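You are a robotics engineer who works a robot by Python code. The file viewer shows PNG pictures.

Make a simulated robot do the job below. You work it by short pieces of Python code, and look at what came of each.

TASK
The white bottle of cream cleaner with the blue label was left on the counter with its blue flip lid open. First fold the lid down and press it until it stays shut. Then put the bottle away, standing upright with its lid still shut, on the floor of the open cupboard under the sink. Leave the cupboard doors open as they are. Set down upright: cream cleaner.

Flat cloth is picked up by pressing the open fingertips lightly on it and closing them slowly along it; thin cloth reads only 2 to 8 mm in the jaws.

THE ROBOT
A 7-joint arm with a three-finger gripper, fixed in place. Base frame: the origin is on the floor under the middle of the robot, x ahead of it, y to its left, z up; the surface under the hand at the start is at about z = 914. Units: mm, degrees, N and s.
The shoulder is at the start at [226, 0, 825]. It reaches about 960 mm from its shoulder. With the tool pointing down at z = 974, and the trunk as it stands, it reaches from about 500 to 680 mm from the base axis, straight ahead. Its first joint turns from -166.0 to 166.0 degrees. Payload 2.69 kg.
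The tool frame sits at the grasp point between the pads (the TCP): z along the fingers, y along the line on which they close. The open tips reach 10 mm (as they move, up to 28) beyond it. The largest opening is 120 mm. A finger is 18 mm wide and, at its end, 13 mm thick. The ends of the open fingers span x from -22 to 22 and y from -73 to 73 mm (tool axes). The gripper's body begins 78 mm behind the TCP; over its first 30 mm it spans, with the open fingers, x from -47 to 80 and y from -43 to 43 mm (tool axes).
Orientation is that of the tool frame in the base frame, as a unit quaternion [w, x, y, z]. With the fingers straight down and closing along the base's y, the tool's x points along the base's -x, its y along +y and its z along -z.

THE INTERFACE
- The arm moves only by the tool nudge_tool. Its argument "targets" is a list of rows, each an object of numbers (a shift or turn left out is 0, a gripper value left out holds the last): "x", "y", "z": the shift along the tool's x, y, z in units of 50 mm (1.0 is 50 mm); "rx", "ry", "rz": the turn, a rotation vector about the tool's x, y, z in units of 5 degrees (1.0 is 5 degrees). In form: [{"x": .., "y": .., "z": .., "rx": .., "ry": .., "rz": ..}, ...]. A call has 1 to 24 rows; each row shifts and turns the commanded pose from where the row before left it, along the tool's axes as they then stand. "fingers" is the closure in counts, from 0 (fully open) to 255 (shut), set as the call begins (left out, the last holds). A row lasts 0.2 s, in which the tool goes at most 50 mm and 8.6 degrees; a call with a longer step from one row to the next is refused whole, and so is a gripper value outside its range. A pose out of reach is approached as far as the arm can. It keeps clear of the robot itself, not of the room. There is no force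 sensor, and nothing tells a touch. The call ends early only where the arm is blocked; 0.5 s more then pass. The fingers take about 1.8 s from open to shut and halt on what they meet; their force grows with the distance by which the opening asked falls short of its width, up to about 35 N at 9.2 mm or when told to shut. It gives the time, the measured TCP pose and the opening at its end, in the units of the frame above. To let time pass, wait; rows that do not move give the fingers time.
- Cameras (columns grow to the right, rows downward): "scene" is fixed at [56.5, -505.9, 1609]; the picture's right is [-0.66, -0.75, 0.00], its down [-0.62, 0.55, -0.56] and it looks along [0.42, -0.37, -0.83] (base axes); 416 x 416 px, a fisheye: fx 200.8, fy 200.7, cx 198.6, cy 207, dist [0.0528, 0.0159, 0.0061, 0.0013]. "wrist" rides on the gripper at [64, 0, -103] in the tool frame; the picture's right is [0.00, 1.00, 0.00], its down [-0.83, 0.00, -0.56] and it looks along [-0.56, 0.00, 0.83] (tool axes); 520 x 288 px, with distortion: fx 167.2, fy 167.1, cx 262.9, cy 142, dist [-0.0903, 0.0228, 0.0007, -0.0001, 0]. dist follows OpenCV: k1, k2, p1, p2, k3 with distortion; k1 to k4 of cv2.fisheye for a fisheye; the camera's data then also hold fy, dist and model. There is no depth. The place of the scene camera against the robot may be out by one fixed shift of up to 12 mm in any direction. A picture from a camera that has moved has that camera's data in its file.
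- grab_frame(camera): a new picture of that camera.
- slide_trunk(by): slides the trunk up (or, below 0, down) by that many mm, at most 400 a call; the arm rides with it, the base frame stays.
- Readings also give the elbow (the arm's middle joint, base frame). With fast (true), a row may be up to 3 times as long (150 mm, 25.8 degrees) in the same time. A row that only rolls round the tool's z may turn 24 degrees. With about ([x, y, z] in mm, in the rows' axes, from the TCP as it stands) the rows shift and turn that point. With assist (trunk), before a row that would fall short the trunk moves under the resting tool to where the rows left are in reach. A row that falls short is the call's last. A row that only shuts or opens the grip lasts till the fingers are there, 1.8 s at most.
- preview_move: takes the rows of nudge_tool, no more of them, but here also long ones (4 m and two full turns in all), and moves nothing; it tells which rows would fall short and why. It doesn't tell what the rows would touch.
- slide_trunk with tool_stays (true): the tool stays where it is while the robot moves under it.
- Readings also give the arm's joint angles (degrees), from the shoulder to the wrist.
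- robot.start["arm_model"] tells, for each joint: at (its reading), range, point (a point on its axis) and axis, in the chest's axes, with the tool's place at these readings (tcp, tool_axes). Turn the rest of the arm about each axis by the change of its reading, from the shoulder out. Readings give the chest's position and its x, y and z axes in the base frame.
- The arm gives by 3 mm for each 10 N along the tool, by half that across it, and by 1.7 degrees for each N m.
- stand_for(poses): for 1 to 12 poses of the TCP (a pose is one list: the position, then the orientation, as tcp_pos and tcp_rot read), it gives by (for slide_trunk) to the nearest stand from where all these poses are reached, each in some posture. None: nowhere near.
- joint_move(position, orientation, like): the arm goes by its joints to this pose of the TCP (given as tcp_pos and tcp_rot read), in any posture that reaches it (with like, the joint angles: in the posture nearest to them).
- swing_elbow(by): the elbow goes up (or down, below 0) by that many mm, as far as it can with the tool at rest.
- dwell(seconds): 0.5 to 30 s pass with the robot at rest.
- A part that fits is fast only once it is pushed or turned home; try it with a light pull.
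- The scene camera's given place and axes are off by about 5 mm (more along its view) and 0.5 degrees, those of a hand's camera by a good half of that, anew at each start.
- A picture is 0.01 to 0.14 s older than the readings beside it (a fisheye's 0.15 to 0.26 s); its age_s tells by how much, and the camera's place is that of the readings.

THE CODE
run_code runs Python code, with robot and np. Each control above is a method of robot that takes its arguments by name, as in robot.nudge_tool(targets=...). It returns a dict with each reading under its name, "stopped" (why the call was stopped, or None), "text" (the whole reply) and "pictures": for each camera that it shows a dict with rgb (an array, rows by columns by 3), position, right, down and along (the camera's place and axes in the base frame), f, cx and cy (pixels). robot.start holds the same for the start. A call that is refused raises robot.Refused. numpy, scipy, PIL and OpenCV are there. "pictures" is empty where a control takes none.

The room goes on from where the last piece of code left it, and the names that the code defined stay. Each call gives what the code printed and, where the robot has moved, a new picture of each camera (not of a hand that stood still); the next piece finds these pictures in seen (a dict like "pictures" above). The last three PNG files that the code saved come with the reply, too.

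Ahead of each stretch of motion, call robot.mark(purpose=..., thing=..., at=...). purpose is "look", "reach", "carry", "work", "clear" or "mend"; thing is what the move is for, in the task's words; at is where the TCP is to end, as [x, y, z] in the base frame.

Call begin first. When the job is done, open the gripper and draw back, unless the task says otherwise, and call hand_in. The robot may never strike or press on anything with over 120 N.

Request:
begin()

```text
The code runs in /workdir/runs/start0.
time: 0.0
tcp_pos: [744.5, -88.5, 960.1]
tcp_rot: [0.0, -0.001, 1.0, -0.001]
grip_width: 120.1
joint angles: [-30.0, 122.6, 74.5, 65.9, 63.7, 115.2, 133.7]
elbow: [499.8, 119.8, 1031.0]
trunk travel left (down, up): [-402.0, 211.0]
chest position: [126.0, -0.7, 826.6]
chest axes: [[1.0, 0.0, 0.0], [0.0, 1.0, 0.0], [0.0, 0.0, 1.0]]
at 0 s; pictures: scene, wrist
```

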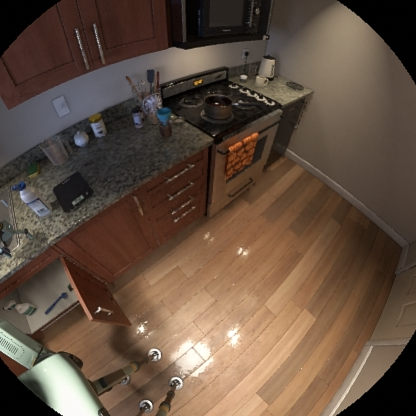

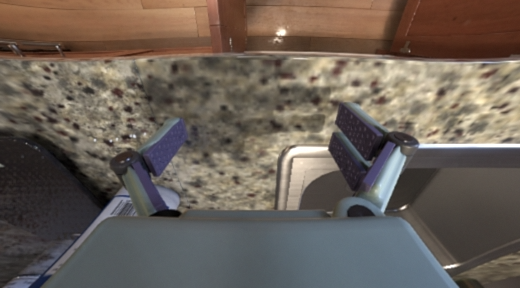

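```python
import numpy as np, cv2
from PIL import Image
print(robot.start.keys())
for k,v in robot.start.items():
    if k!='pictures': print(k, v)
for c,p in robot.start['pictures'].items():
    print(c,{k:v for k,v in p.items() if k!='rgb'})
s=robot.start['pictures']['scene']['rgb']
Image.fromarray(s).resize((1248,1248),Image.LANCZOS).save('s.png')
Image.fromarray(s[130:290,0:130]).resize((1040,1280),Image.BICUBIC).save('s2.png')
w=robot.start['pictures']['wrist']['rgb']
Image.fromarray(w).resize((1560,864),Image.LANCZOS).save('w.png')
```

```text
dict_keys(['stopped', 'text', 'time', 'tcp_pos', 'tcp_rot', 'grip_width', 'joint angles', 'elbow', 'trunk travel left (down, up)', 'chest position', 'chest axes', 'pictures', 'arm_model'])
stopped None
text time: 0.0
tcp_pos: [744.5, -88.5, 960.1]
tcp_rot: [0.0, -0.001, 1.0, -0.001]
grip_width: 120.1
joint angles: [-30.0, 122.6, 74.5, 65.9, 63.7, 115.2, 133.7]
elbow: [499.8, 119.8, 1031.0]
trunk travel left (down, up): [-402.0, 211.0]
chest position: [126.0, -0.7, 826.6]
chest axes: [[1.0, 0.0, 0.0], [0.0, 1.0, 0.0], [0.0, 0.0, 1.0]]
time 0.0
tcp_pos [744.5, -88.5, 960.1]
tcp_rot [0.0, -0.001, 1.0, -0.001]
grip_width 120.1
joint angles [-30.0, 122.6, 74.5, 65.9, 63.7, 115.2, 133.7]
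elbow [499.8, 119.8, 1031.0]
trunk travel left (down, up) [-402.0, 211.0]
chest position [126.0, -0.7, 826.6]
chest axes [[1.0, 0.0, 0.0], [0.0, 1.0, 0.0], [0.0, 0.0, 1.0]]
arm_model {'at': [-30.02, 122.62, 74.53, 65.86, 63.73, 115.16, 133.67], 'range': [[-164.0, 164.0], [-66.0, 124.0], [-147.0, 147.0], [2.0, 147.0], [-164.0, 164.0], [-115.0, 115.0], [-172.0, 172.0]], 'point': [[100.0, 0.0, 100.0], [100.0, 0.0, 0.0], [178.8, 45.5, 58.2], [375.1, 119.7, 202.0], [465.4, 70.9, 265.1], [618.3, -89.4, 369.3], [618.3, -89.4, 299.3]], 'axis': [[0.0, 0.0, -1.0], [0.5004, -0.8658, 0.0], [0.7292, 0.4214, 0.5391], [0.5833, 0.0291, -0.8117], [0.6247, -0.6548, 0.4254], [0.7237, 0.6901, -0.0005], [-0.0002, -0.0005, -1.0]], 'slides': [False, False, False, False, False, False, False], 'tcp': [618.3, -89.5, 133.9], 'tool_axes': [[-1.0, 0.0006, 0.0002], [0.0006, 1.0, -0.0005], [-0.0002, -0.0005, -1.0]]}
scene {'position': array([  56.5, -505.9, 1609. ]), 'right': array([-0.6647, -0.7471,  0.    ]), 'down': array([-0.617 ,  0.5489, -0.5639]), 'along': array([ 0.4213, -0.3748, -0.8259]), 'f': 200.8, 'cx': 198.6, 'cy': 207.0, 'fy': 200.7, 'dist': array([0.0528, 0.0159, 0.0061, 0.0013]), 'model': 'fisheye', 'age_s': 0.197}
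wrist {'position': array([ 679.7,  -88.8, 1062.2]), 'right': array([-2.6e-03,  1.0e+00, -7.0e-04]), 'down': array([0.8306, 0.0027, 0.5568]), 'along': array([ 0.5569,  0.0009, -0.8306]), 'f': 167.2, 'cx': 262.9, 'cy': 142.0, 'fy': 167.1, 'dist': array([-0.0903,  0.0228,  0.0007, -0.0001,  0.    ]), 'model': 'radial', 'age_s': 0.026}
at 0 s; pictures: s.png, s2.png, w.png
```

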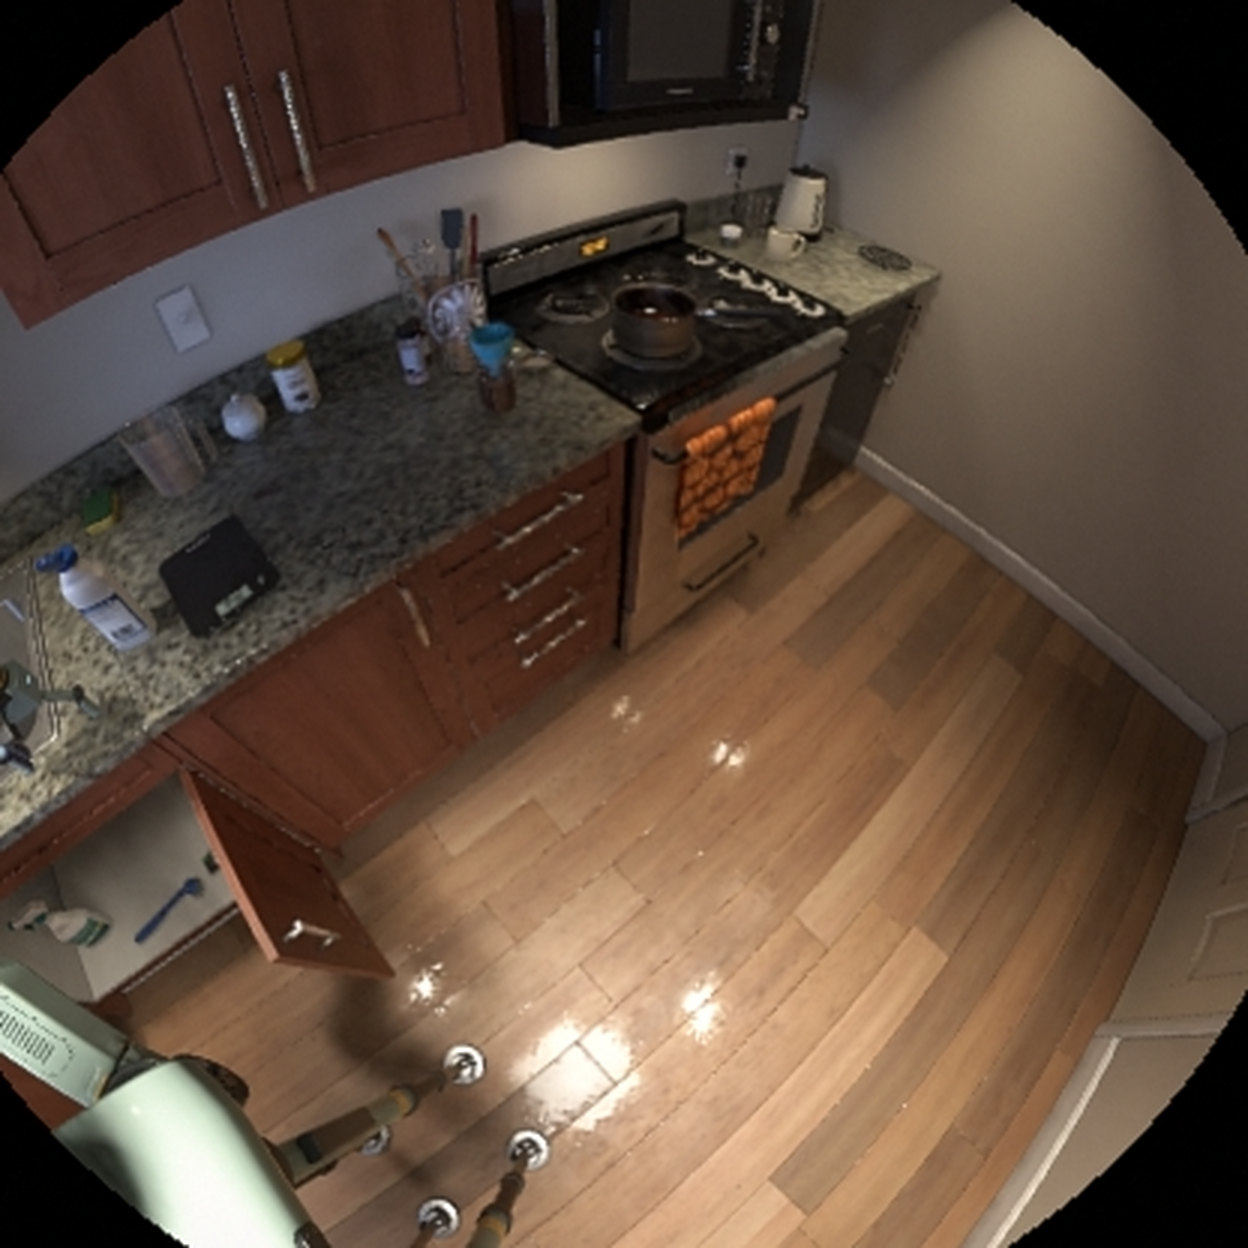

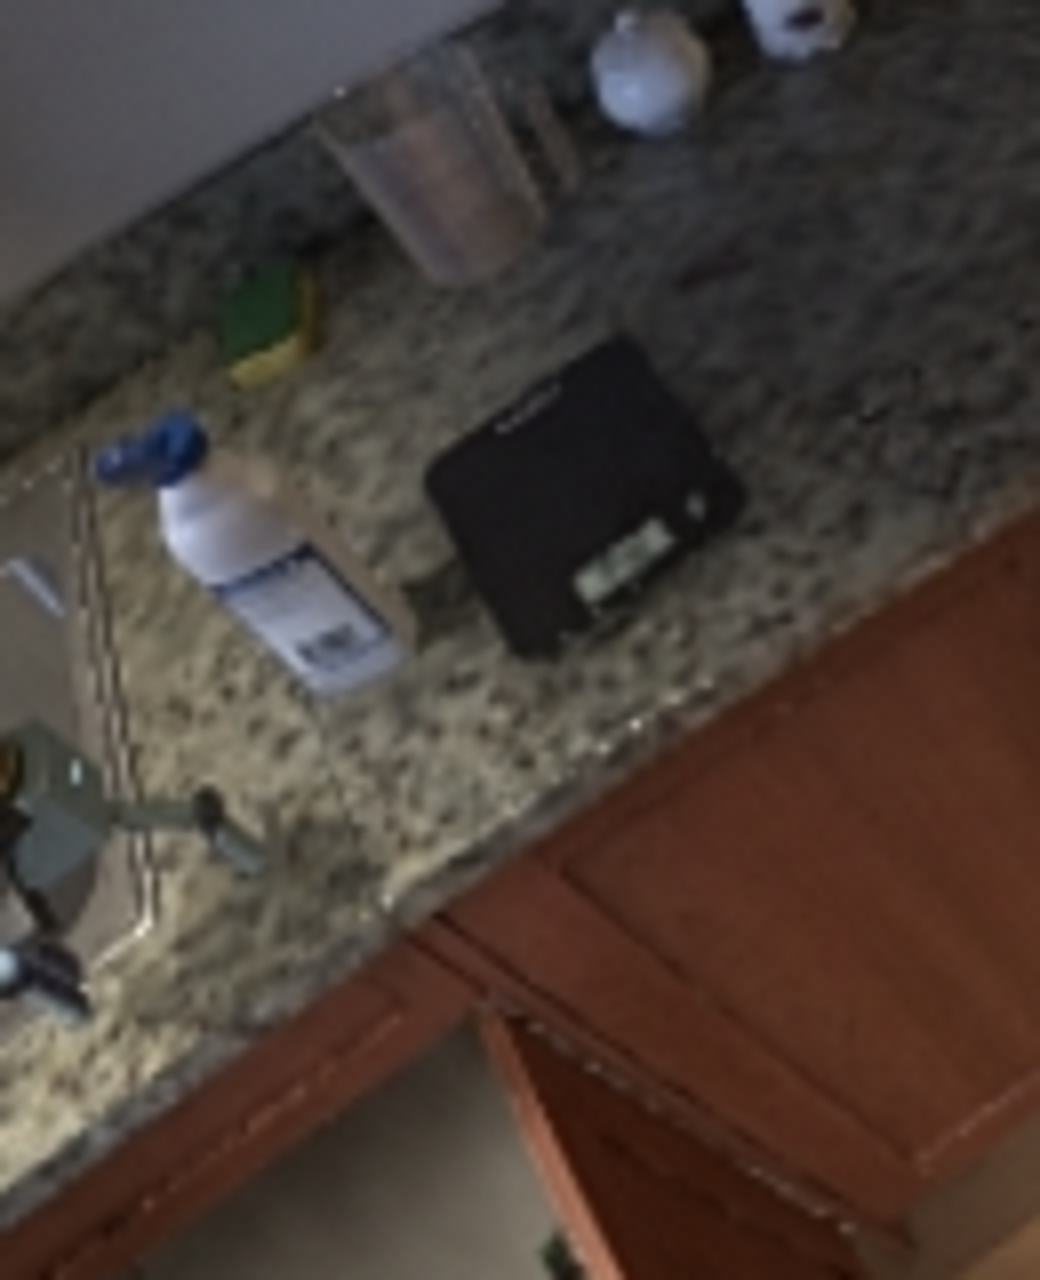

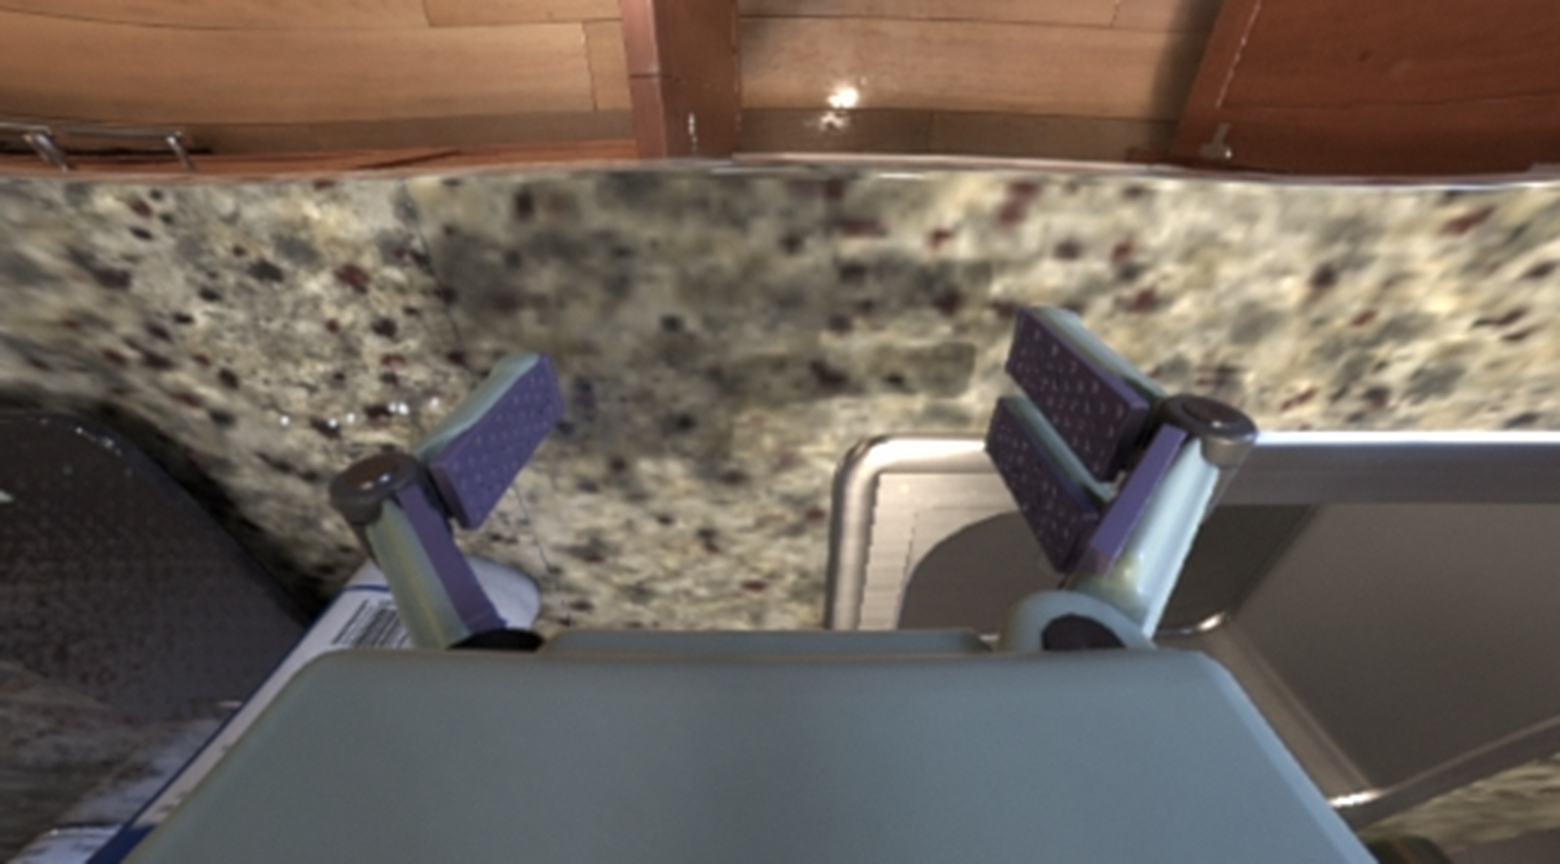

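```python
from scipy.spatial.transform import Rotation as Rot
def K_(p): return np.array([[p['f'],0,p['cx']],[0,p['fy'],p['cy']],[0,0,1.]])
def Rc(p): return np.array([p['right'],p['down'],p['along']])
def ray(p,u,v):
    pt=np.array([[[u,v]]],float)
    if p['model']=='fisheye':
        x,y=cv2.fisheye.undistortPoints(pt,K_(p),np.array(p['dist'],float))[0,0]
    else:
        x,y=cv2.undistortPointsIter(pt,K_(p),np.array(p['dist'],float),None,None,(3,200,1e-9))[0,0]
    d=Rc(p).T@np.array([x,y,1.]); return d/np.linalg.norm(d)
def onplane(p,u,v,val,ax=2):
    d=ray(p,u,v); o=np.array(p['position']); return o+d*(val-o[ax])/d[ax]
def proj(p,P):
    P=np.atleast_2d(np.array(P,float)); c=(P-p['position'])@Rc(p).T
    if p['model']=='fisheye':
        r=np.hypot(c[:,0],c[:,1]); th=np.arctan2(r,c[:,2]); k=p['dist']
        td=th*(1+k[0]*th**2+k[1]*th**4+k[2]*th**6+k[3]*th**8)
        return np.stack([p['f']*td*c[:,0]/r+p['cx'],p['fy']*td*c[:,1]/r+p['cy']],1)
    x=c[:,0]/c[:,2];y=c[:,1]/c[:,2];r2=x*x+y*y;k1,k2,p1,p2,k3=p['dist']
    f=1+k1*r2+k2*r2**2+k3*r2**3
    return np.stack([p['f']*(x*f+2*p1*x*y+p2*(r2+2*x*x))+p['cx'],p['fy']*(y*f+p1*(r2+2*y*y)+2*p2*x*y)+p['cy']],1)
def tri(obs):
    A=np.zeros((3,3));b=np.zeros(3)
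    for p,u,v in obs:
        d=ray(p,u,v);M=np.eye(3)-np.outer(d,d);A+=M;b+=M@p['position']
    X=np.linalg.solve(A,b)
    return X,[np.round(proj(p,X)[0]-[u,v],1) for p,u,v in obs]
def crop(p,x0,y0,x1,y1,sc,name=None,pts=None,gain=1.0,gam=1.0,grid=10):
    im=p['rgb'][y0:y1,x0:x1].astype(float)/255
    im=(np.clip(im*gain,0,1)**gam*255).astype(np.uint8)
    im=cv2.resize(im,None,fx=sc,fy=sc,interpolation=cv2.INTER_CUBIC)
    im=np.ascontiguousarray(im)
    if grid:
        for u in range((x0//grid+1)*grid,x1,grid):
            X=int((u-x0+.5)*sc); cv2.line(im,(X,0),(X,10),(255,255,0),1); cv2.putText(im,str(u),(X-12,22),0,0.4,(255,255,0),1)
        for v in range((y0//grid+1)*grid,y1,grid):
            Y=int((v-y0+.5)*sc); cv2.line(im,(0,Y),(10,Y),(255,255,0),1); cv2.putText(im,str(v),(12,Y+4),0,0.4,(255,255,0),1)
    if pts is not None:
        for q in proj(p,pts):
            cv2.circle(im,(int((q[0]-x0+.5)*sc),int((q[1]-y0+.5)*sc)),2,(255,0,0),-1)
    if name: Image.fromarray(im).save(name)
    return im
S0=robot.start['pictures']['scene'];W0=robot.start['pictures']['wrist']
# average some scene frames
fr=[robot.grab_frame(camera='scene')['pictures']['scene']['rgb'].astype(float) for i in range(8)]
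S0=dict(S0); S0['rgb']=np.mean(fr,0).astype(np.uint8)
crop(S0,0,170,70,230,16,'a.png',gam=0.75,grid=5)
crop(S0,0,230,150,360,8,'b.png',gam=0.7)
for n,(u,v) in dict(bl=(40,216.5),br=(50,212),edge1=(0,280),edge2=(130,193),sink=(19,245)).items(): print(n,onplane(S0,u,v,914).round())
print(onplane(W0,180,200,914),onplane(W0,122,186,914),onplane(W0,260,58,914),onplane(W0,280,148,914))
```

```text
bl [ 883. -207.  914.]
br [ 867. -264.  914.]
edge1 [702.  91. 914.]
edge2 [ 677. -639.  914.]
sink [806. -56. 914.]
[ 880.66698093 -208.55974478  914.        ] [ 853.75157622 -285.8063846   914.        ] [696.86425931 -91.21649953 914.        ] [786.91670719 -69.90141395 914.        ]
at 0 s; pictures: a.png, b.png
```

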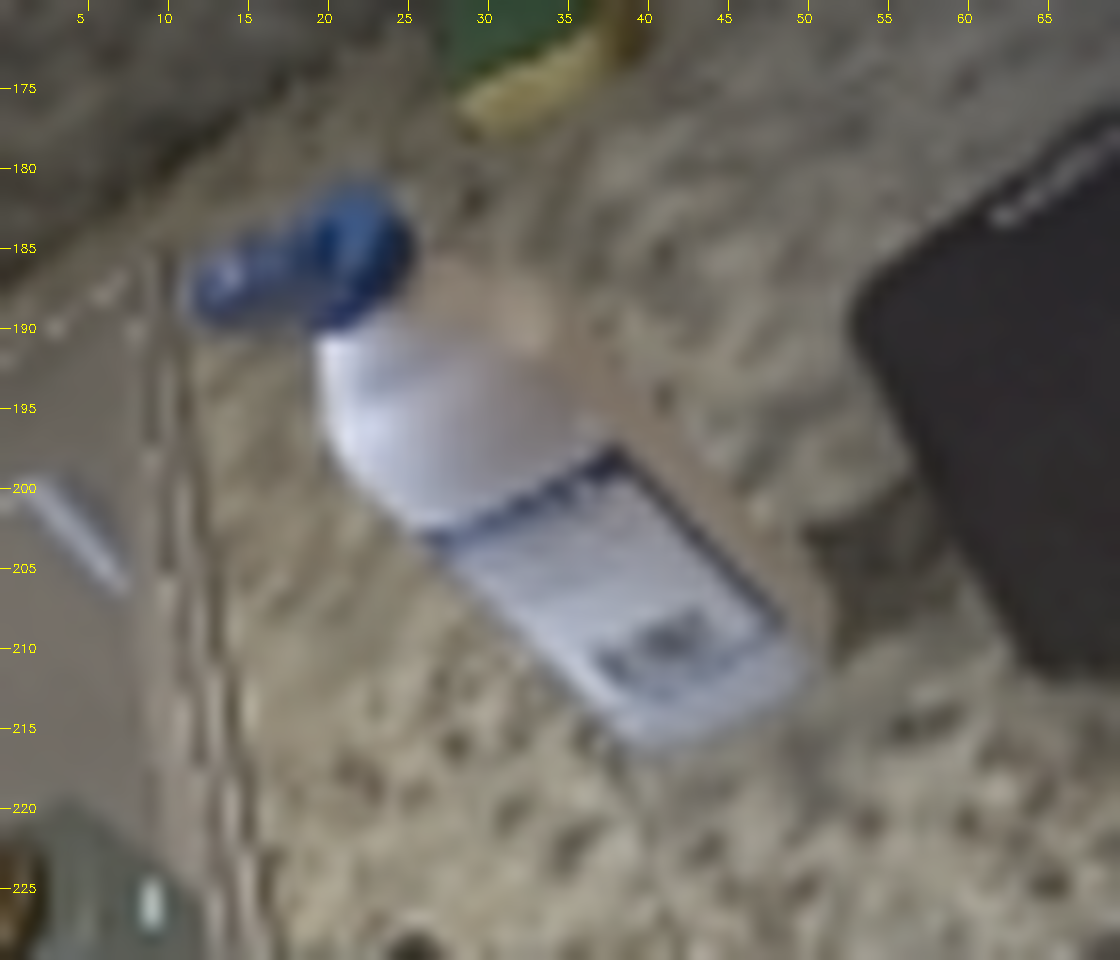

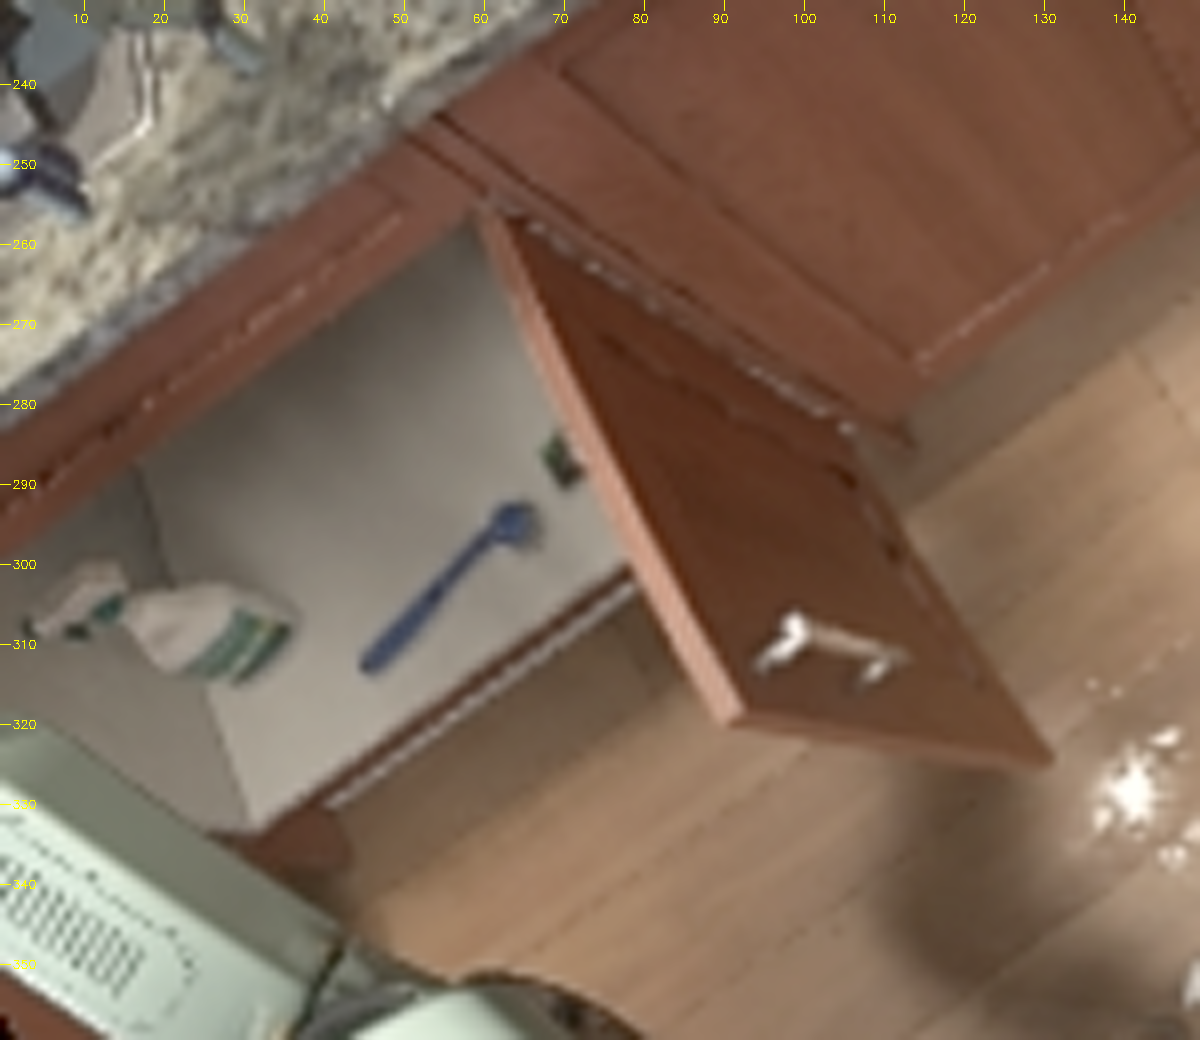

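```python
np.set_printoptions(suppress=True,precision=1,linewidth=150)
for z in (1090,1110,1130,1150,1170): print(z,'cap',onplane(S0,21.5,184,z),'lid',onplane(S0,13.5,187,z))
for z in (100,120,140):
    print(z)
    for n,(u,v) in dict(fl=(31.5,333.5),fr=(78,301),back=(16.5,288),spray=(31,310),br1=(46,313),br2=(64,295),sponge=(70,287),doorb=(131,325),hingeb=(106,285),doorb2=(112.5,286)).items(): print('   ',n,onplane(S0,u,v,z))
for x in (700,715,730):
    print(x)
    for n,(u,v) in dict(top1=(59,255),top2=(0,298),dtop=(61,257),fl=(31.5,333.5),fr=(78,301),cnt=(0,283),doorb2=(112.5,286)).items(): print('   ',n,onplane(S0,u,v,x,0))
for z in (700,720,740): print(onplane(S0,91,319,z),onplane(S0,61,257,z))
for z in (0,100,720):
    print(z,[onplane(W0,u,v,z) for u,v in ((212,50),(210,0),(222,50),(218,0),(246,50),(246,0),(390,50),(408,0))])
crop(W0,0,130,200,288,6,'a.png',gam=0.8)
```

```text
1090 cap [ 935.1 -237.2 1090. ] lid [ 953.5 -194.1 1090. ]
1110 cap [ 901.3 -247.5 1110. ] lid [ 919.  -206.1 1110. ]
1130 cap [ 867.4 -257.9 1130. ] lid [ 884.4 -218.1 1130. ]
1150 cap [ 833.6 -268.2 1150. ] lid [ 849.8 -230.1 1150. ]
1170 cap [ 799.7 -278.6 1170. ] lid [ 815.3 -242.1 1170. ]
100
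    fl [798.9 621.4 100. ]
    fr [787.7 109.6 100. ]
    back [1256.3  622.7  100. ]
    spray [977.8 545.  100. ]
    br1 [870.6 417.4 100. ]
    br2 [905.8 197.9 100. ]
    sponge [932.9 118.5 100. ]
    doorb [ 384.5 -151.7  100. ]
    hingeb [ 755.6 -159.3  100. ]
    doorb2 [ 715.7 -199.6  100. ]
120
    fl [789.  606.5 120. ]
    fr [778.  101.5 120. ]
    back [1240.4  607.7  120. ]
    spray [965.6 531.1 120. ]
    br1 [859.8 405.2 120. ]
    br2 [894.5 188.6 120. ]
    sponge [921.3 110.2 120. ]
    doorb [ 380.2 -156.4  120. ]
    hingeb [ 746.3 -163.9  120. ]
    doorb2 [ 707.  -203.7  120. ]
140
    fl [779.2 591.5 140. ]
    fr [768.3  93.3 140. ]
    back [1224.5  592.8  140. ]
    spray [953.4 517.1 140. ]
    br1 [849.  392.9 140. ]
    br2 [883.3 179.2 140. ]
    sponge [909.7 102.  140. ]
    doorb [ 375.8 -161.1  140. ]
    hingeb [ 737.  -168.4  140. ]
    doorb2 [ 698.2 -207.7  140. ]
700
    top1 [ 700.  -188.7  808.1]
    top2 [700.  200.5 815.8]
    dtop [ 700.  -185.9  786.5]
    fl [700.  471.3 301. ]
    fr [700.   35.8 281. ]
    cnt [700.  106.9 900.2]
    doorb2 [ 700.  -206.9  135.9]
715
    top1 [ 715.  -181.3  789.4]
    top2 [715.  217.  797.3]
    dtop [ 715.  -178.4  767.3]
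    fl [715.  494.  270.5]
    fr [715.   48.4 250. ]
    cnt [715.  121.2 883.6]
    doorb2 [ 715.  -200.   101.6]
730
    top1 [ 730.  -173.9  770.8]
    top2 [730.  233.5 778.8]
    dtop [ 730.  -171.   748.1]
    fl [730.  516.8 240. ]
    fr [730.   61.1 219.1]
    cnt [730.  135.5 867.1]
    doorb2 [ 730.  -193.    67.3]
[ 385.7 -149.8  700. ] [ 767.7 -152.2  700. ]
[ 378.4 -157.6  720. ] [ 752. -160.  720.]
[ 371.2 -165.5  740. ] [ 736.4 -167.8  740. ]
0 [array([ 757. , -381.2,    0. ]), array([ 521.9, -359. ,    0. ]), array([ 758.1, -323.4,    0. ]), array([ 522.8, -318.1,    0. ]), array([ 759.8, -185.8,    0. ]), array([ 524.8, -175.6,    0. ]), array([737.1, 657.9,   0. ]), array([505. , 659.3,   0. ])]
100 [array([ 749.7, -353.7,  100. ]), array([ 536.8, -333.6,  100. ]), array([ 750.8, -301.3,  100. ]), array([ 537.6, -296.5,  100. ]), array([ 752.2, -176.6,  100. ]), array([ 539.4, -167.4,  100. ]), array([731.7, 587.6, 100. ]), array([521.4, 588.9, 100. ])]
720 [array([ 704.6, -183. ,  720. ]), array([ 628.9, -175.9,  720. ]), array([ 705. , -164.4,  720. ]), array([ 629.2, -162.7,  720. ]), array([ 705.5, -120. ,  720. ]), array([ 629.8, -116.8,  720. ]), array([698.2, 151.8, 720. ]), array([623.4, 152.2, 720. ])]
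at 0 s; pictures: a.png
```

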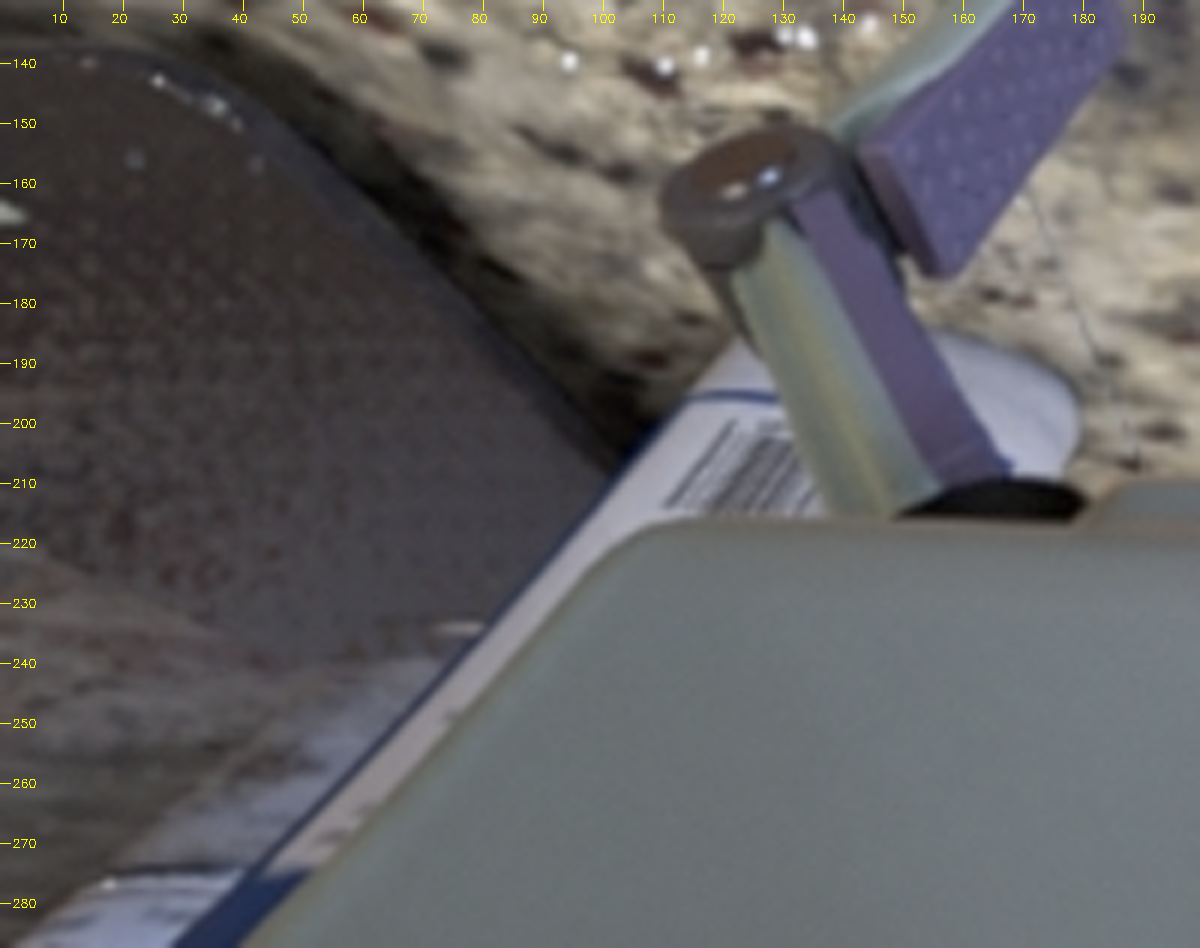

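```python
from scipy.optimize import least_squares
AM=robot.start['arm_model']; q0=np.array(AM['at']); rng=np.array(AM['range'])
PTS=np.array(AM['point']);AX=np.array(AM['axis']);AX/=np.linalg.norm(AX,axis=1)[:,None]
def fk(q,chest):
    R=np.eye(3);t=np.zeros(3);pts=[]
    for i in range(7):
        pts.append(R@PTS[i]+t+chest)
        Ri=Rot.from_rotvec(AX[i]*np.radians(q[i]-q0[i])).as_matrix()
        t=R@(PTS[i]-Ri@PTS[i])+t;R=R@Ri
    return R@np.array(AM['tcp'])+t+chest, R@np.array(AM['tool_axes']).T, np.array(pts)
def ik(P,R,qs,chest,w=0.02):
    def f(q):
        p,r,_=fk(q,chest)
        return np.r_[p-P,Rot.from_matrix(r@R.T).as_rotvec()*300,w*(q-qs)]
    s=least_squares(f,np.clip(qs,rng[:,0]+.1,rng[:,1]-.1),bounds=(rng[:,0],rng[:,1]))
    return s.x,np.linalg.norm(s.fun[:6])
def ori(az,pitch,roll=0):
    a,p=np.radians([az,pitch])
    z=np.array([np.cos(a)*np.cos(p),np.sin(a)*np.cos(p),-np.sin(p)])
    y=np.array([-np.sin(a),np.cos(a),0]);x=np.cross(y,z)
    return np.stack([x,y,z],1)@Rot.from_euler('z',roll,degrees=True).as_matrix()
def q2R(q): return Rot.from_quat([q[1],q[2],q[3],q[0]]).as_matrix()
def R2q(R):
    q=Rot.from_matrix(R).as_quat();return [q[3],q[0],q[1],q[2]]
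ch=np.array(robot.start['chest position'])
print(fk(q0,ch))
def interp(P0,R0,P1,R1,n):
    rv=Rot.from_matrix(R0.T@R1).as_rotvec()
    return [(P0+(P1-P0)*s,R0@Rot.from_rotvec(rv*s).as_matrix()) for s in np.linspace(0,1,n+1)[1:]]
Pc=np.array(robot.start['tcp_pos']);Rcur=q2R(robot.start['tcp_rot'])
def follow(path,q,chs):
    for i,(P,R) in enumerate(path):
        c=chs[i] if np.ndim(chs)==2 else chs
        q,e=ik(P,R,q,c)
        pts=fk(q,c)[2]
        print(P.round(),q.round(),round(e,1),'elb',pts[3].round(),'wr',pts[5].round())
    return q
q=follow(interp(Pc,Rcur,np.array([800,-180,1130.]),ori(-16,30),6),q0,ch)
q=follow(interp(np.array([800,-180,1130.]),ori(-16,30),np.array([870,-245,1130.]),ori(-16,30),2),q,ch)
q=follow(interp(np.array([870,-245,1130.]),ori(-16,30),np.array([885,-250,1030.]),ori(-16,30),2),q,ch)
```

```text
(array([744.3, -90.2, 960.5]), array([[-1.,  0., -0.],
       [ 0.,  1., -0.],
       [ 0., -0., -1.]]), array([[ 226. ,   -0.7,  926.6],
       [ 226. ,   -0.7,  826.6],
       [ 304.8,   44.8,  884.8],
       [ 501.1,  119. , 1028.6],
       [ 591.4,   70.2, 1091.7],
       [ 744.3,  -90.1, 1195.9],
       [ 744.3,  -90.1, 1125.9]]))
[ 754. -104.  988.] [-32. 124.  70.  69.  69. 110. 135.] 0.0 elb [ 492.  124. 1038.] wr [ 713.  -97. 1220.]
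[ 763. -119. 1017.] [-32. 124.  65.  72.  75. 105. 135.] 0.0 elb [ 488.  127. 1040.] wr [ 684. -104. 1238.]
[ 772. -134. 1045.] [-33. 124.  61.  75.  81. 100. 135.] 0.0 elb [ 485.  132. 1042.] wr [ 657. -110. 1249.]
[ 782. -150. 1073.] [-34. 124.  58.  79.  87.  94. 136.] 0.0 elb [ 481.  136. 1043.] wr [ 634. -115. 1253.]
[ 791. -165. 1102.] [-35. 124.  56.  82.  93.  87. 136.] 0.0 elb [ 478.  141. 1044.] wr [ 616. -120. 1253.]
[ 800. -180. 1130.] [-36. 124.  55.  85.  99.  80. 135.] 0.0 elb [ 477.  146. 1043.] wr [ 604. -124. 1248.]
[ 835. -212. 1130.] [-27. 124.  61.  76. 102.  79. 138.] 0.0 elb [ 496.  105. 1042.] wr [ 639. -156. 1248.]
[ 870. -245. 1130.] [-18. 124.  66.  66. 104.  77. 141.] 0.0 elb [ 512.   59. 1040.] wr [ 674. -189. 1248.]
[ 878. -248. 1080.] [-21. 120.  67.  74. 107.  74. 136.] 0.0 elb [ 522.   79. 1018.] wr [ 682. -191. 1198.]
[ 885. -250. 1030.] [-23. 116.  70.  80. 111.  72. 131.] 0.0 elb [531.  94. 996.] wr [ 689. -194. 1148.]
at 0 s; pictures: none, as the robot has not moved
```

```python
from scipy.interpolate import PchipInterpolator
from scipy.spatial.transform import Slerp
CMD=[Pc.copy(),Rcur.copy()]
def mkrows(path,P=None,R=None):
    P=CMD[0] if P is None else P; R=CMD[1] if R is None else R
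    rows=[]
    for P1,R1 in path:
        d=R.T@(P1-P)/50; r=np.degrees(Rot.from_matrix(R.T@R1).as_rotvec())/5
        rows.append(dict(x=float(d[0]),y=float(d[1]),z=float(d[2]),rx=float(r[0]),ry=float(r[1]),rz=float(r[2])))
        P,R=P1,R1
    return rows
def smooth(wps,n,ease=True):
    Ps=np.array([CMD[0]]+[np.array(w[0],float) for w in wps]);Rs=[CMD[1]]+[w[1] for w in wps]
    d=[max(np.linalg.norm(Ps[i+1]-Ps[i]),np.degrees(Rot.from_matrix(Rs[i].T@Rs[i+1]).magnitude())*5.8,1e-3) for i in range(len(wps))]
    s=np.r_[0,np.cumsum(d)];s/=s[-1]
    v=np.ones(n)
    if ease and n>=4: v[0]=v[-1]=0.4;v[1]=v[-2]=0.8
    t=np.clip(np.cumsum(v)/v.sum(),0,1)
    f=PchipInterpolator(s,Ps);sl=Slerp(s,Rot.from_matrix(np.array(Rs)))
    return [(f(x),sl(x).as_matrix()) for x in t]
LOG=[]
def run(path,fingers=None,**kw):
    rows=mkrows(path)
    if fingers is not None: kw['fingers']=fingers
    r=robot.nudge_tool(targets=rows,**kw)
    CMD[0],CMD[1]=np.array(path[-1][0],float),path[-1][1]
    LOG.append(r); rep(r); return r
def rep(r):
    R=q2R(r['tcp_rot'])
    print('t',r['time'],'stopped',r['stopped'],'tcp',r['tcp_pos'],'err',np.array(r['tcp_pos'])-CMD[0],'roterr',np.degrees(Rot.from_matrix(R@CMD[1].T).as_rotvec()).round(2),'grip',r['grip_width'])
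    print('  q',r['joint angles'],'elbow',r['elbow'],'chest',r['chest position'])
q1=q.copy()
q=follow(interp(np.array([885,-250,1060.]),ori(-16,30),np.array([600,0,1060.]),ori(-16,30),4),q1,ch)
chl=ch-[0,0,400]
q=follow(interp(np.array([600,0,660.]),ori(-16,30),np.array([660,0,300.]),ori(-10,30),5),q,chl)
q=follow(interp(np.array([660,0,300.]),ori(-10,30),np.array([880,0,240.]),ori(-10,30),3),q,chl)
path=smooth([([800,-170,1155],ori(-16,30))],11)
print(robot.preview_move(targets=mkrows(path))['text'])
```

```text
[ 814. -188. 1060.] [-37. 117.  59.  94. 105.  78. 130.] 0.0 elb [ 495.  162. 1005.] wr [ 618. -131. 1178.]
[ 742. -125. 1060.] [-49. 113.  48. 108. 101.  83. 128.] 0.0 elb [456. 226. 989.] wr [ 547.  -69. 1178.]
[ 671.  -62. 1060.] [-60. 108.  36. 118.  94.  89. 129.] 0.0 elb [413. 278. 962.] wr [ 475.   -6. 1178.]
[ 600.    0. 1060.] [-68. 101.  24. 124.  86.  95. 133.] 0.0 elb [367. 316. 929.] wr [ 404.   56. 1178.]
[612.   0. 588.] [-70.  93.  30. 135.  92.  92. 130.] 0.0 elb [365. 329. 478.] wr [415.  52. 706.]
[624.   0. 516.] [-72.  85.  39. 144. 101.  89. 128.] 0.0 elb [358. 336. 425.] wr [426.  48. 634.]
[636.   0. 444.] [-66.  70.  45. 147. 115.  97. 133.] 14.4 elb [391. 305. 326.] wr [450.  48. 573.]
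[648.   0. 372.] [-42.  39.  31. 147. 141. 114. 160.] 32.0 elb [424. 155. 167.] wr [481.  49. 508.]
[660.   0. 300.] [-51.  22.  43. 147. 153. 101. 172.] 32.7 elb [344. 107. 102.] wr [494.  46. 425.]
[733.   0. 280.] [-54.  22.  51. 140. 159.  91. 172.] 0.0 elb [339. 108. 101.] wr [533.  35. 398.]
[807.   0. 260.] [-49.  28.  50. 127. 159.  82. 171.] 0.0 elb [369. 122. 118.] wr [606.  35. 378.]
[880.   0. 240.] [-43.  34.  48. 112. 158.  72. 170.] 0.0 elb [405. 132. 142.] wr [679.  35. 358.]
every row is in reach
at 0 s; pictures: scene, wrist
```

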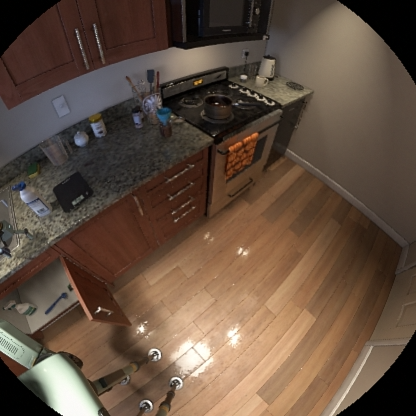

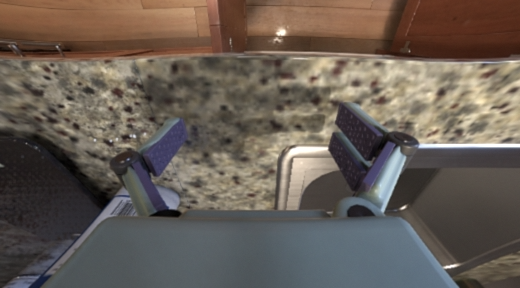

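```python
q=follow(interp(np.array([885,-250,1060.]),ori(-16,30),np.array([620,80,1060.]),ori(-16,30),4),q1,ch)
wp=[[620,80,660],[700,70,560],[790,50,420],[860,20,260],[880,20,235]]
for a,b in zip(wp,wp[1:]): q=follow(interp(np.array(a,float),ori(-16,30),np.array(b,float),ori(-16,30),3),q,chl)
print(robot.stand_for(poses=[[880,20,235]+R2q(ori(-16,30)),[700,70,560]+R2q(ori(-16,30))])['text'])
print(robot.stand_for(poses=[[885,-250,1030]+R2q(ori(-16,30)),[885,-250,1160]+R2q(ori(-16,30))])['text'])
```

```text
[ 819. -168. 1060.] [-39. 116.  57.  94. 105.  77. 132.] 0.0 elb [492. 174. 999.] wr [ 623. -111. 1178.]
[ 752.  -85. 1060.] [-53. 110.  46. 107. 100.  82. 133.] 0.0 elb [445. 248. 973.] wr [ 557.  -29. 1178.]
[ 686.   -2. 1060.] [-65. 103.  35. 116.  93.  87. 138.] 0.0 elb [391. 303. 935.] wr [ 490.   54. 1178.]
[ 620.   80. 1060.] [-75.  95.  25. 119.  85.  93. 146.] 0.0 elb [335. 338. 891.] wr [ 424.  136. 1178.]
[647.  77. 627.] [-74.  92.  30. 122.  89.  90. 147.] 0.0 elb [344. 339. 467.] wr [451. 133. 744.]
[673.  73. 593.] [-73.  88.  35. 124.  94.  87. 147.] 0.0 elb [353. 338. 443.] wr [477. 130. 711.]
[700.  70. 560.] [-72.  85.  40. 125. 100.  85. 148.] 0.0 elb [361. 335. 419.] wr [504. 126. 678.]
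[730.  63. 513.] [-71.  80.  46. 126. 107.  81. 149.] 0.0 elb [369. 329. 387.] wr [534. 120. 631.]
[760.  57. 467.] [-70.  75.  53. 126. 114.  77. 150.] 0.0 elb [376. 321. 356.] wr [564. 113. 584.]
[790.  50. 420.] [-68.  71.  59. 124. 121.  73. 151.] 0.0 elb [382. 310. 327.] wr [594. 106. 538.]
[813.  40. 367.] [-68.  66.  65. 123. 128.  69. 152.] 0.0 elb [384. 297. 294.] wr [617.  96. 484.]
[837.  30. 313.] [-66.  61.  71. 119. 134.  65. 154.] 0.0 elb [385. 281. 265.] wr [641.  86. 431.]
[860.  20. 260.] [-65.  57.  75. 115. 140.  59. 155.] 0.0 elb [387. 264. 240.] wr [664.  76. 378.]
[867.  20. 252.] [-64.  57.  76. 113. 140.  58. 156.] 0.0 elb [389. 261. 237.] wr [671.  76. 369.]
[873.  20. 243.] [-64.  56.  76. 112. 141.  57. 156.] 0.0 elb [391. 258. 235.] wr [677.  76. 361.]
[880.  20. 235.] [-63.  56.  76. 110. 141.  56. 157.] 0.0 elb [393. 255. 233.] wr [684.  76. 353.]
by: -200.0
by: 200.0
at 0 s; pictures: scene, wrist
```

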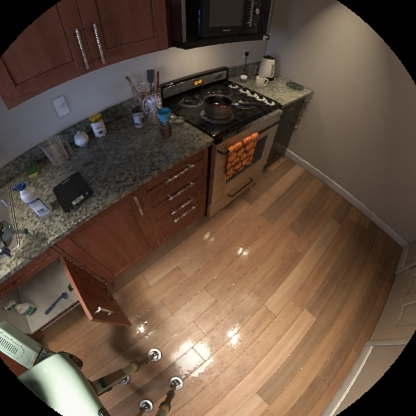

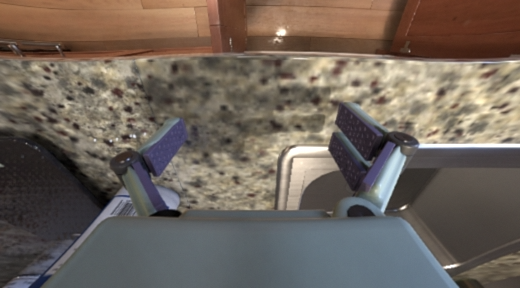

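```python
R30=ori(-16,30)
for P in ([885,-250,1160],[885,-250,1030],[870,-190,1110],[865,-245,1150]):
    print(P,robot.stand_for(poses=[P+R2q(R30)])['text'])
pp=[(np.array(P,float),R30) for P in ([800,-170,1155],[875,-190,1110],[875,-210,1160],[865,-245,1170],[865,-245,1140],[800,-225,1150],[810,-228,1080],[885,-250,1030],[885,-250,1070],[620,80,1070])]
print(robot.preview_move(targets=mkrows(pp))['text'])
```

```text
[885, -250, 1160] by: 200.0
[885, -250, 1030] by: 100.0
[870, -190, 1110] by: 100.0
[865, -245, 1150] by: 200.0
every row is in reach
at 0 s; pictures: scene, wrist
```

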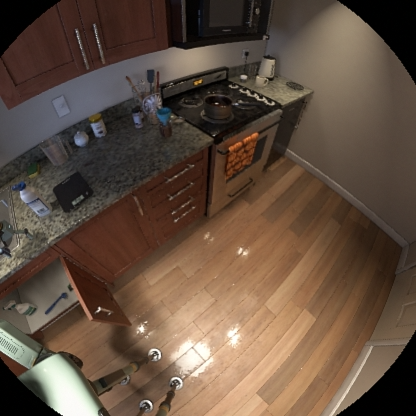

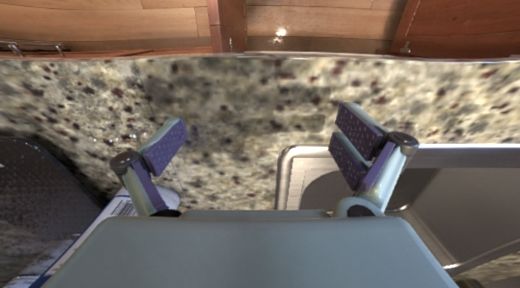

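```python
robot.mark(purpose='reach',thing='blue flip lid of the cream cleaner',at=[800,-170,1150])
r=run(smooth([([800,-170,1150],R30)],10),fingers=255)
W1=robot.grab_frame(camera='wrist')['pictures']['wrist']
print({k:v for k,v in W1.items() if k!='rgb'})
crop(W1,0,0,520,288,3,'a.png',grid=20)
```

```text
t 2.5 stopped None tcp [799.0, -171.8, 1147.7] err [-1.  -1.8 -2.3] roterr [ 0.1  0.1 -0.2] grip 0.3
  q [-27.1, 116.1, 45.4, 81.3, 110.7, 92.1, 141.0] elbow [514.7, 121.0, 1006.0] chest [126.0, -0.7, 826.8]
{'position': array([ 682.6, -137. , 1144.1]), 'right': array([ 0.3,  1. , -0. ]), 'down': array([-0.1,  0. ,  1. ]), 'along': array([ 1. , -0.3,  0.1]), 'f': 167.2, 'cx': 262.9, 'cy': 142.0, 'fy': 167.1, 'dist': array([-0.1,  0. ,  0. , -0. ,  0. ]), 'model': 'radial', 'age_s': 0.029}
at 2 s; pictures: scene, wrist, a.png
```

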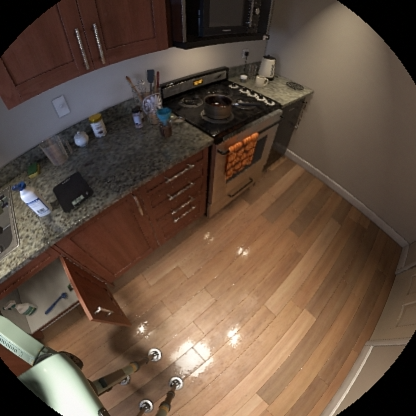

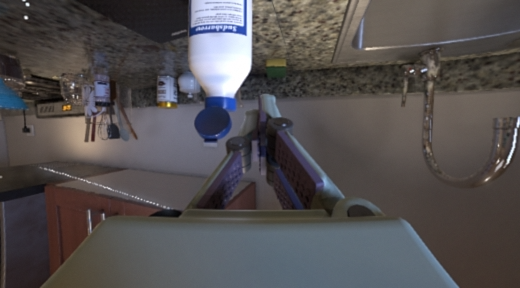

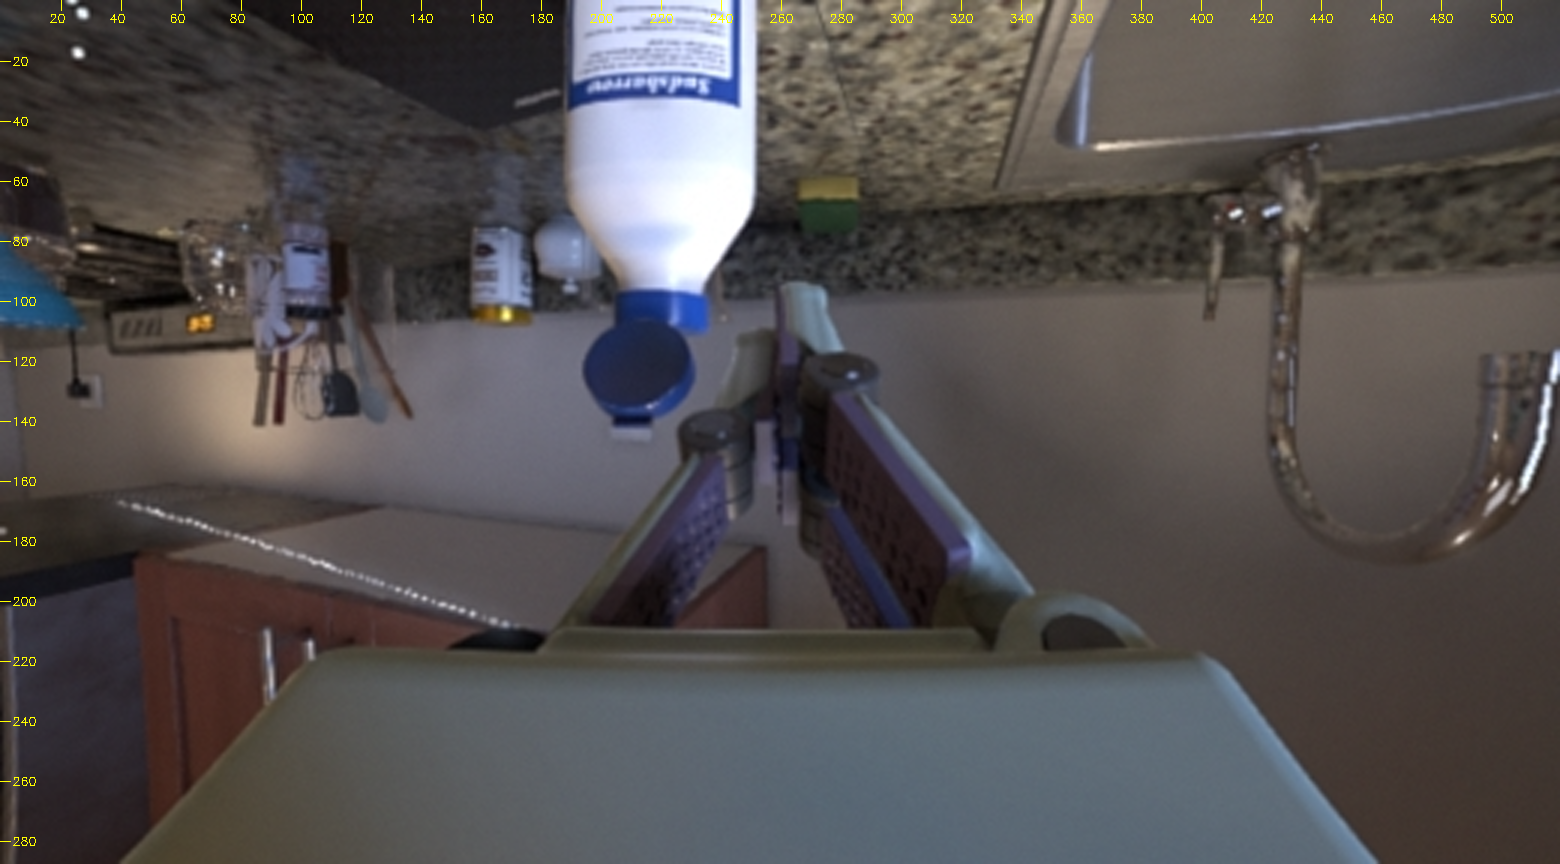

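```python
def avg(cam,n=6):
    ps=[robot.grab_frame(camera=cam)['pictures'][cam] for i in range(n)]
    p=dict(ps[-1]);p['rgb']=np.mean([x['rgb'].astype(float) for x in ps],0).astype(np.uint8);return p
np.set_printoptions(precision=2)
W1=avg('wrist');S1=avg('scene',10)
crop(W1,180,80,300,160,12,'a.png',gam=0.7,grid=5)
crop(S1,4,174,44,204,28,'b.png',gam=0.7,grid=2)
print(tri([(W1,220.5,104),(S1,22,185.5)]))
print(tri([(W1,212.5,122),(S1,15,187)]))
print(tri([(W1,210,143),(S1,11.5,188)]))
```

```text
(array([ 882.08, -251.48, 1110.39]), [array([1.3, 2.2]), array([0.7, 0.4])])
(array([ 846.72, -238.18, 1140.01]), [array([3.9, 5.8]), array([1.7, 0.9])])
(array([ 828.  , -230.94, 1159.46]), [array([2.9, 3.8]), array([1.1, 0.5])])
at 2 s; pictures: a.png, b.png
```

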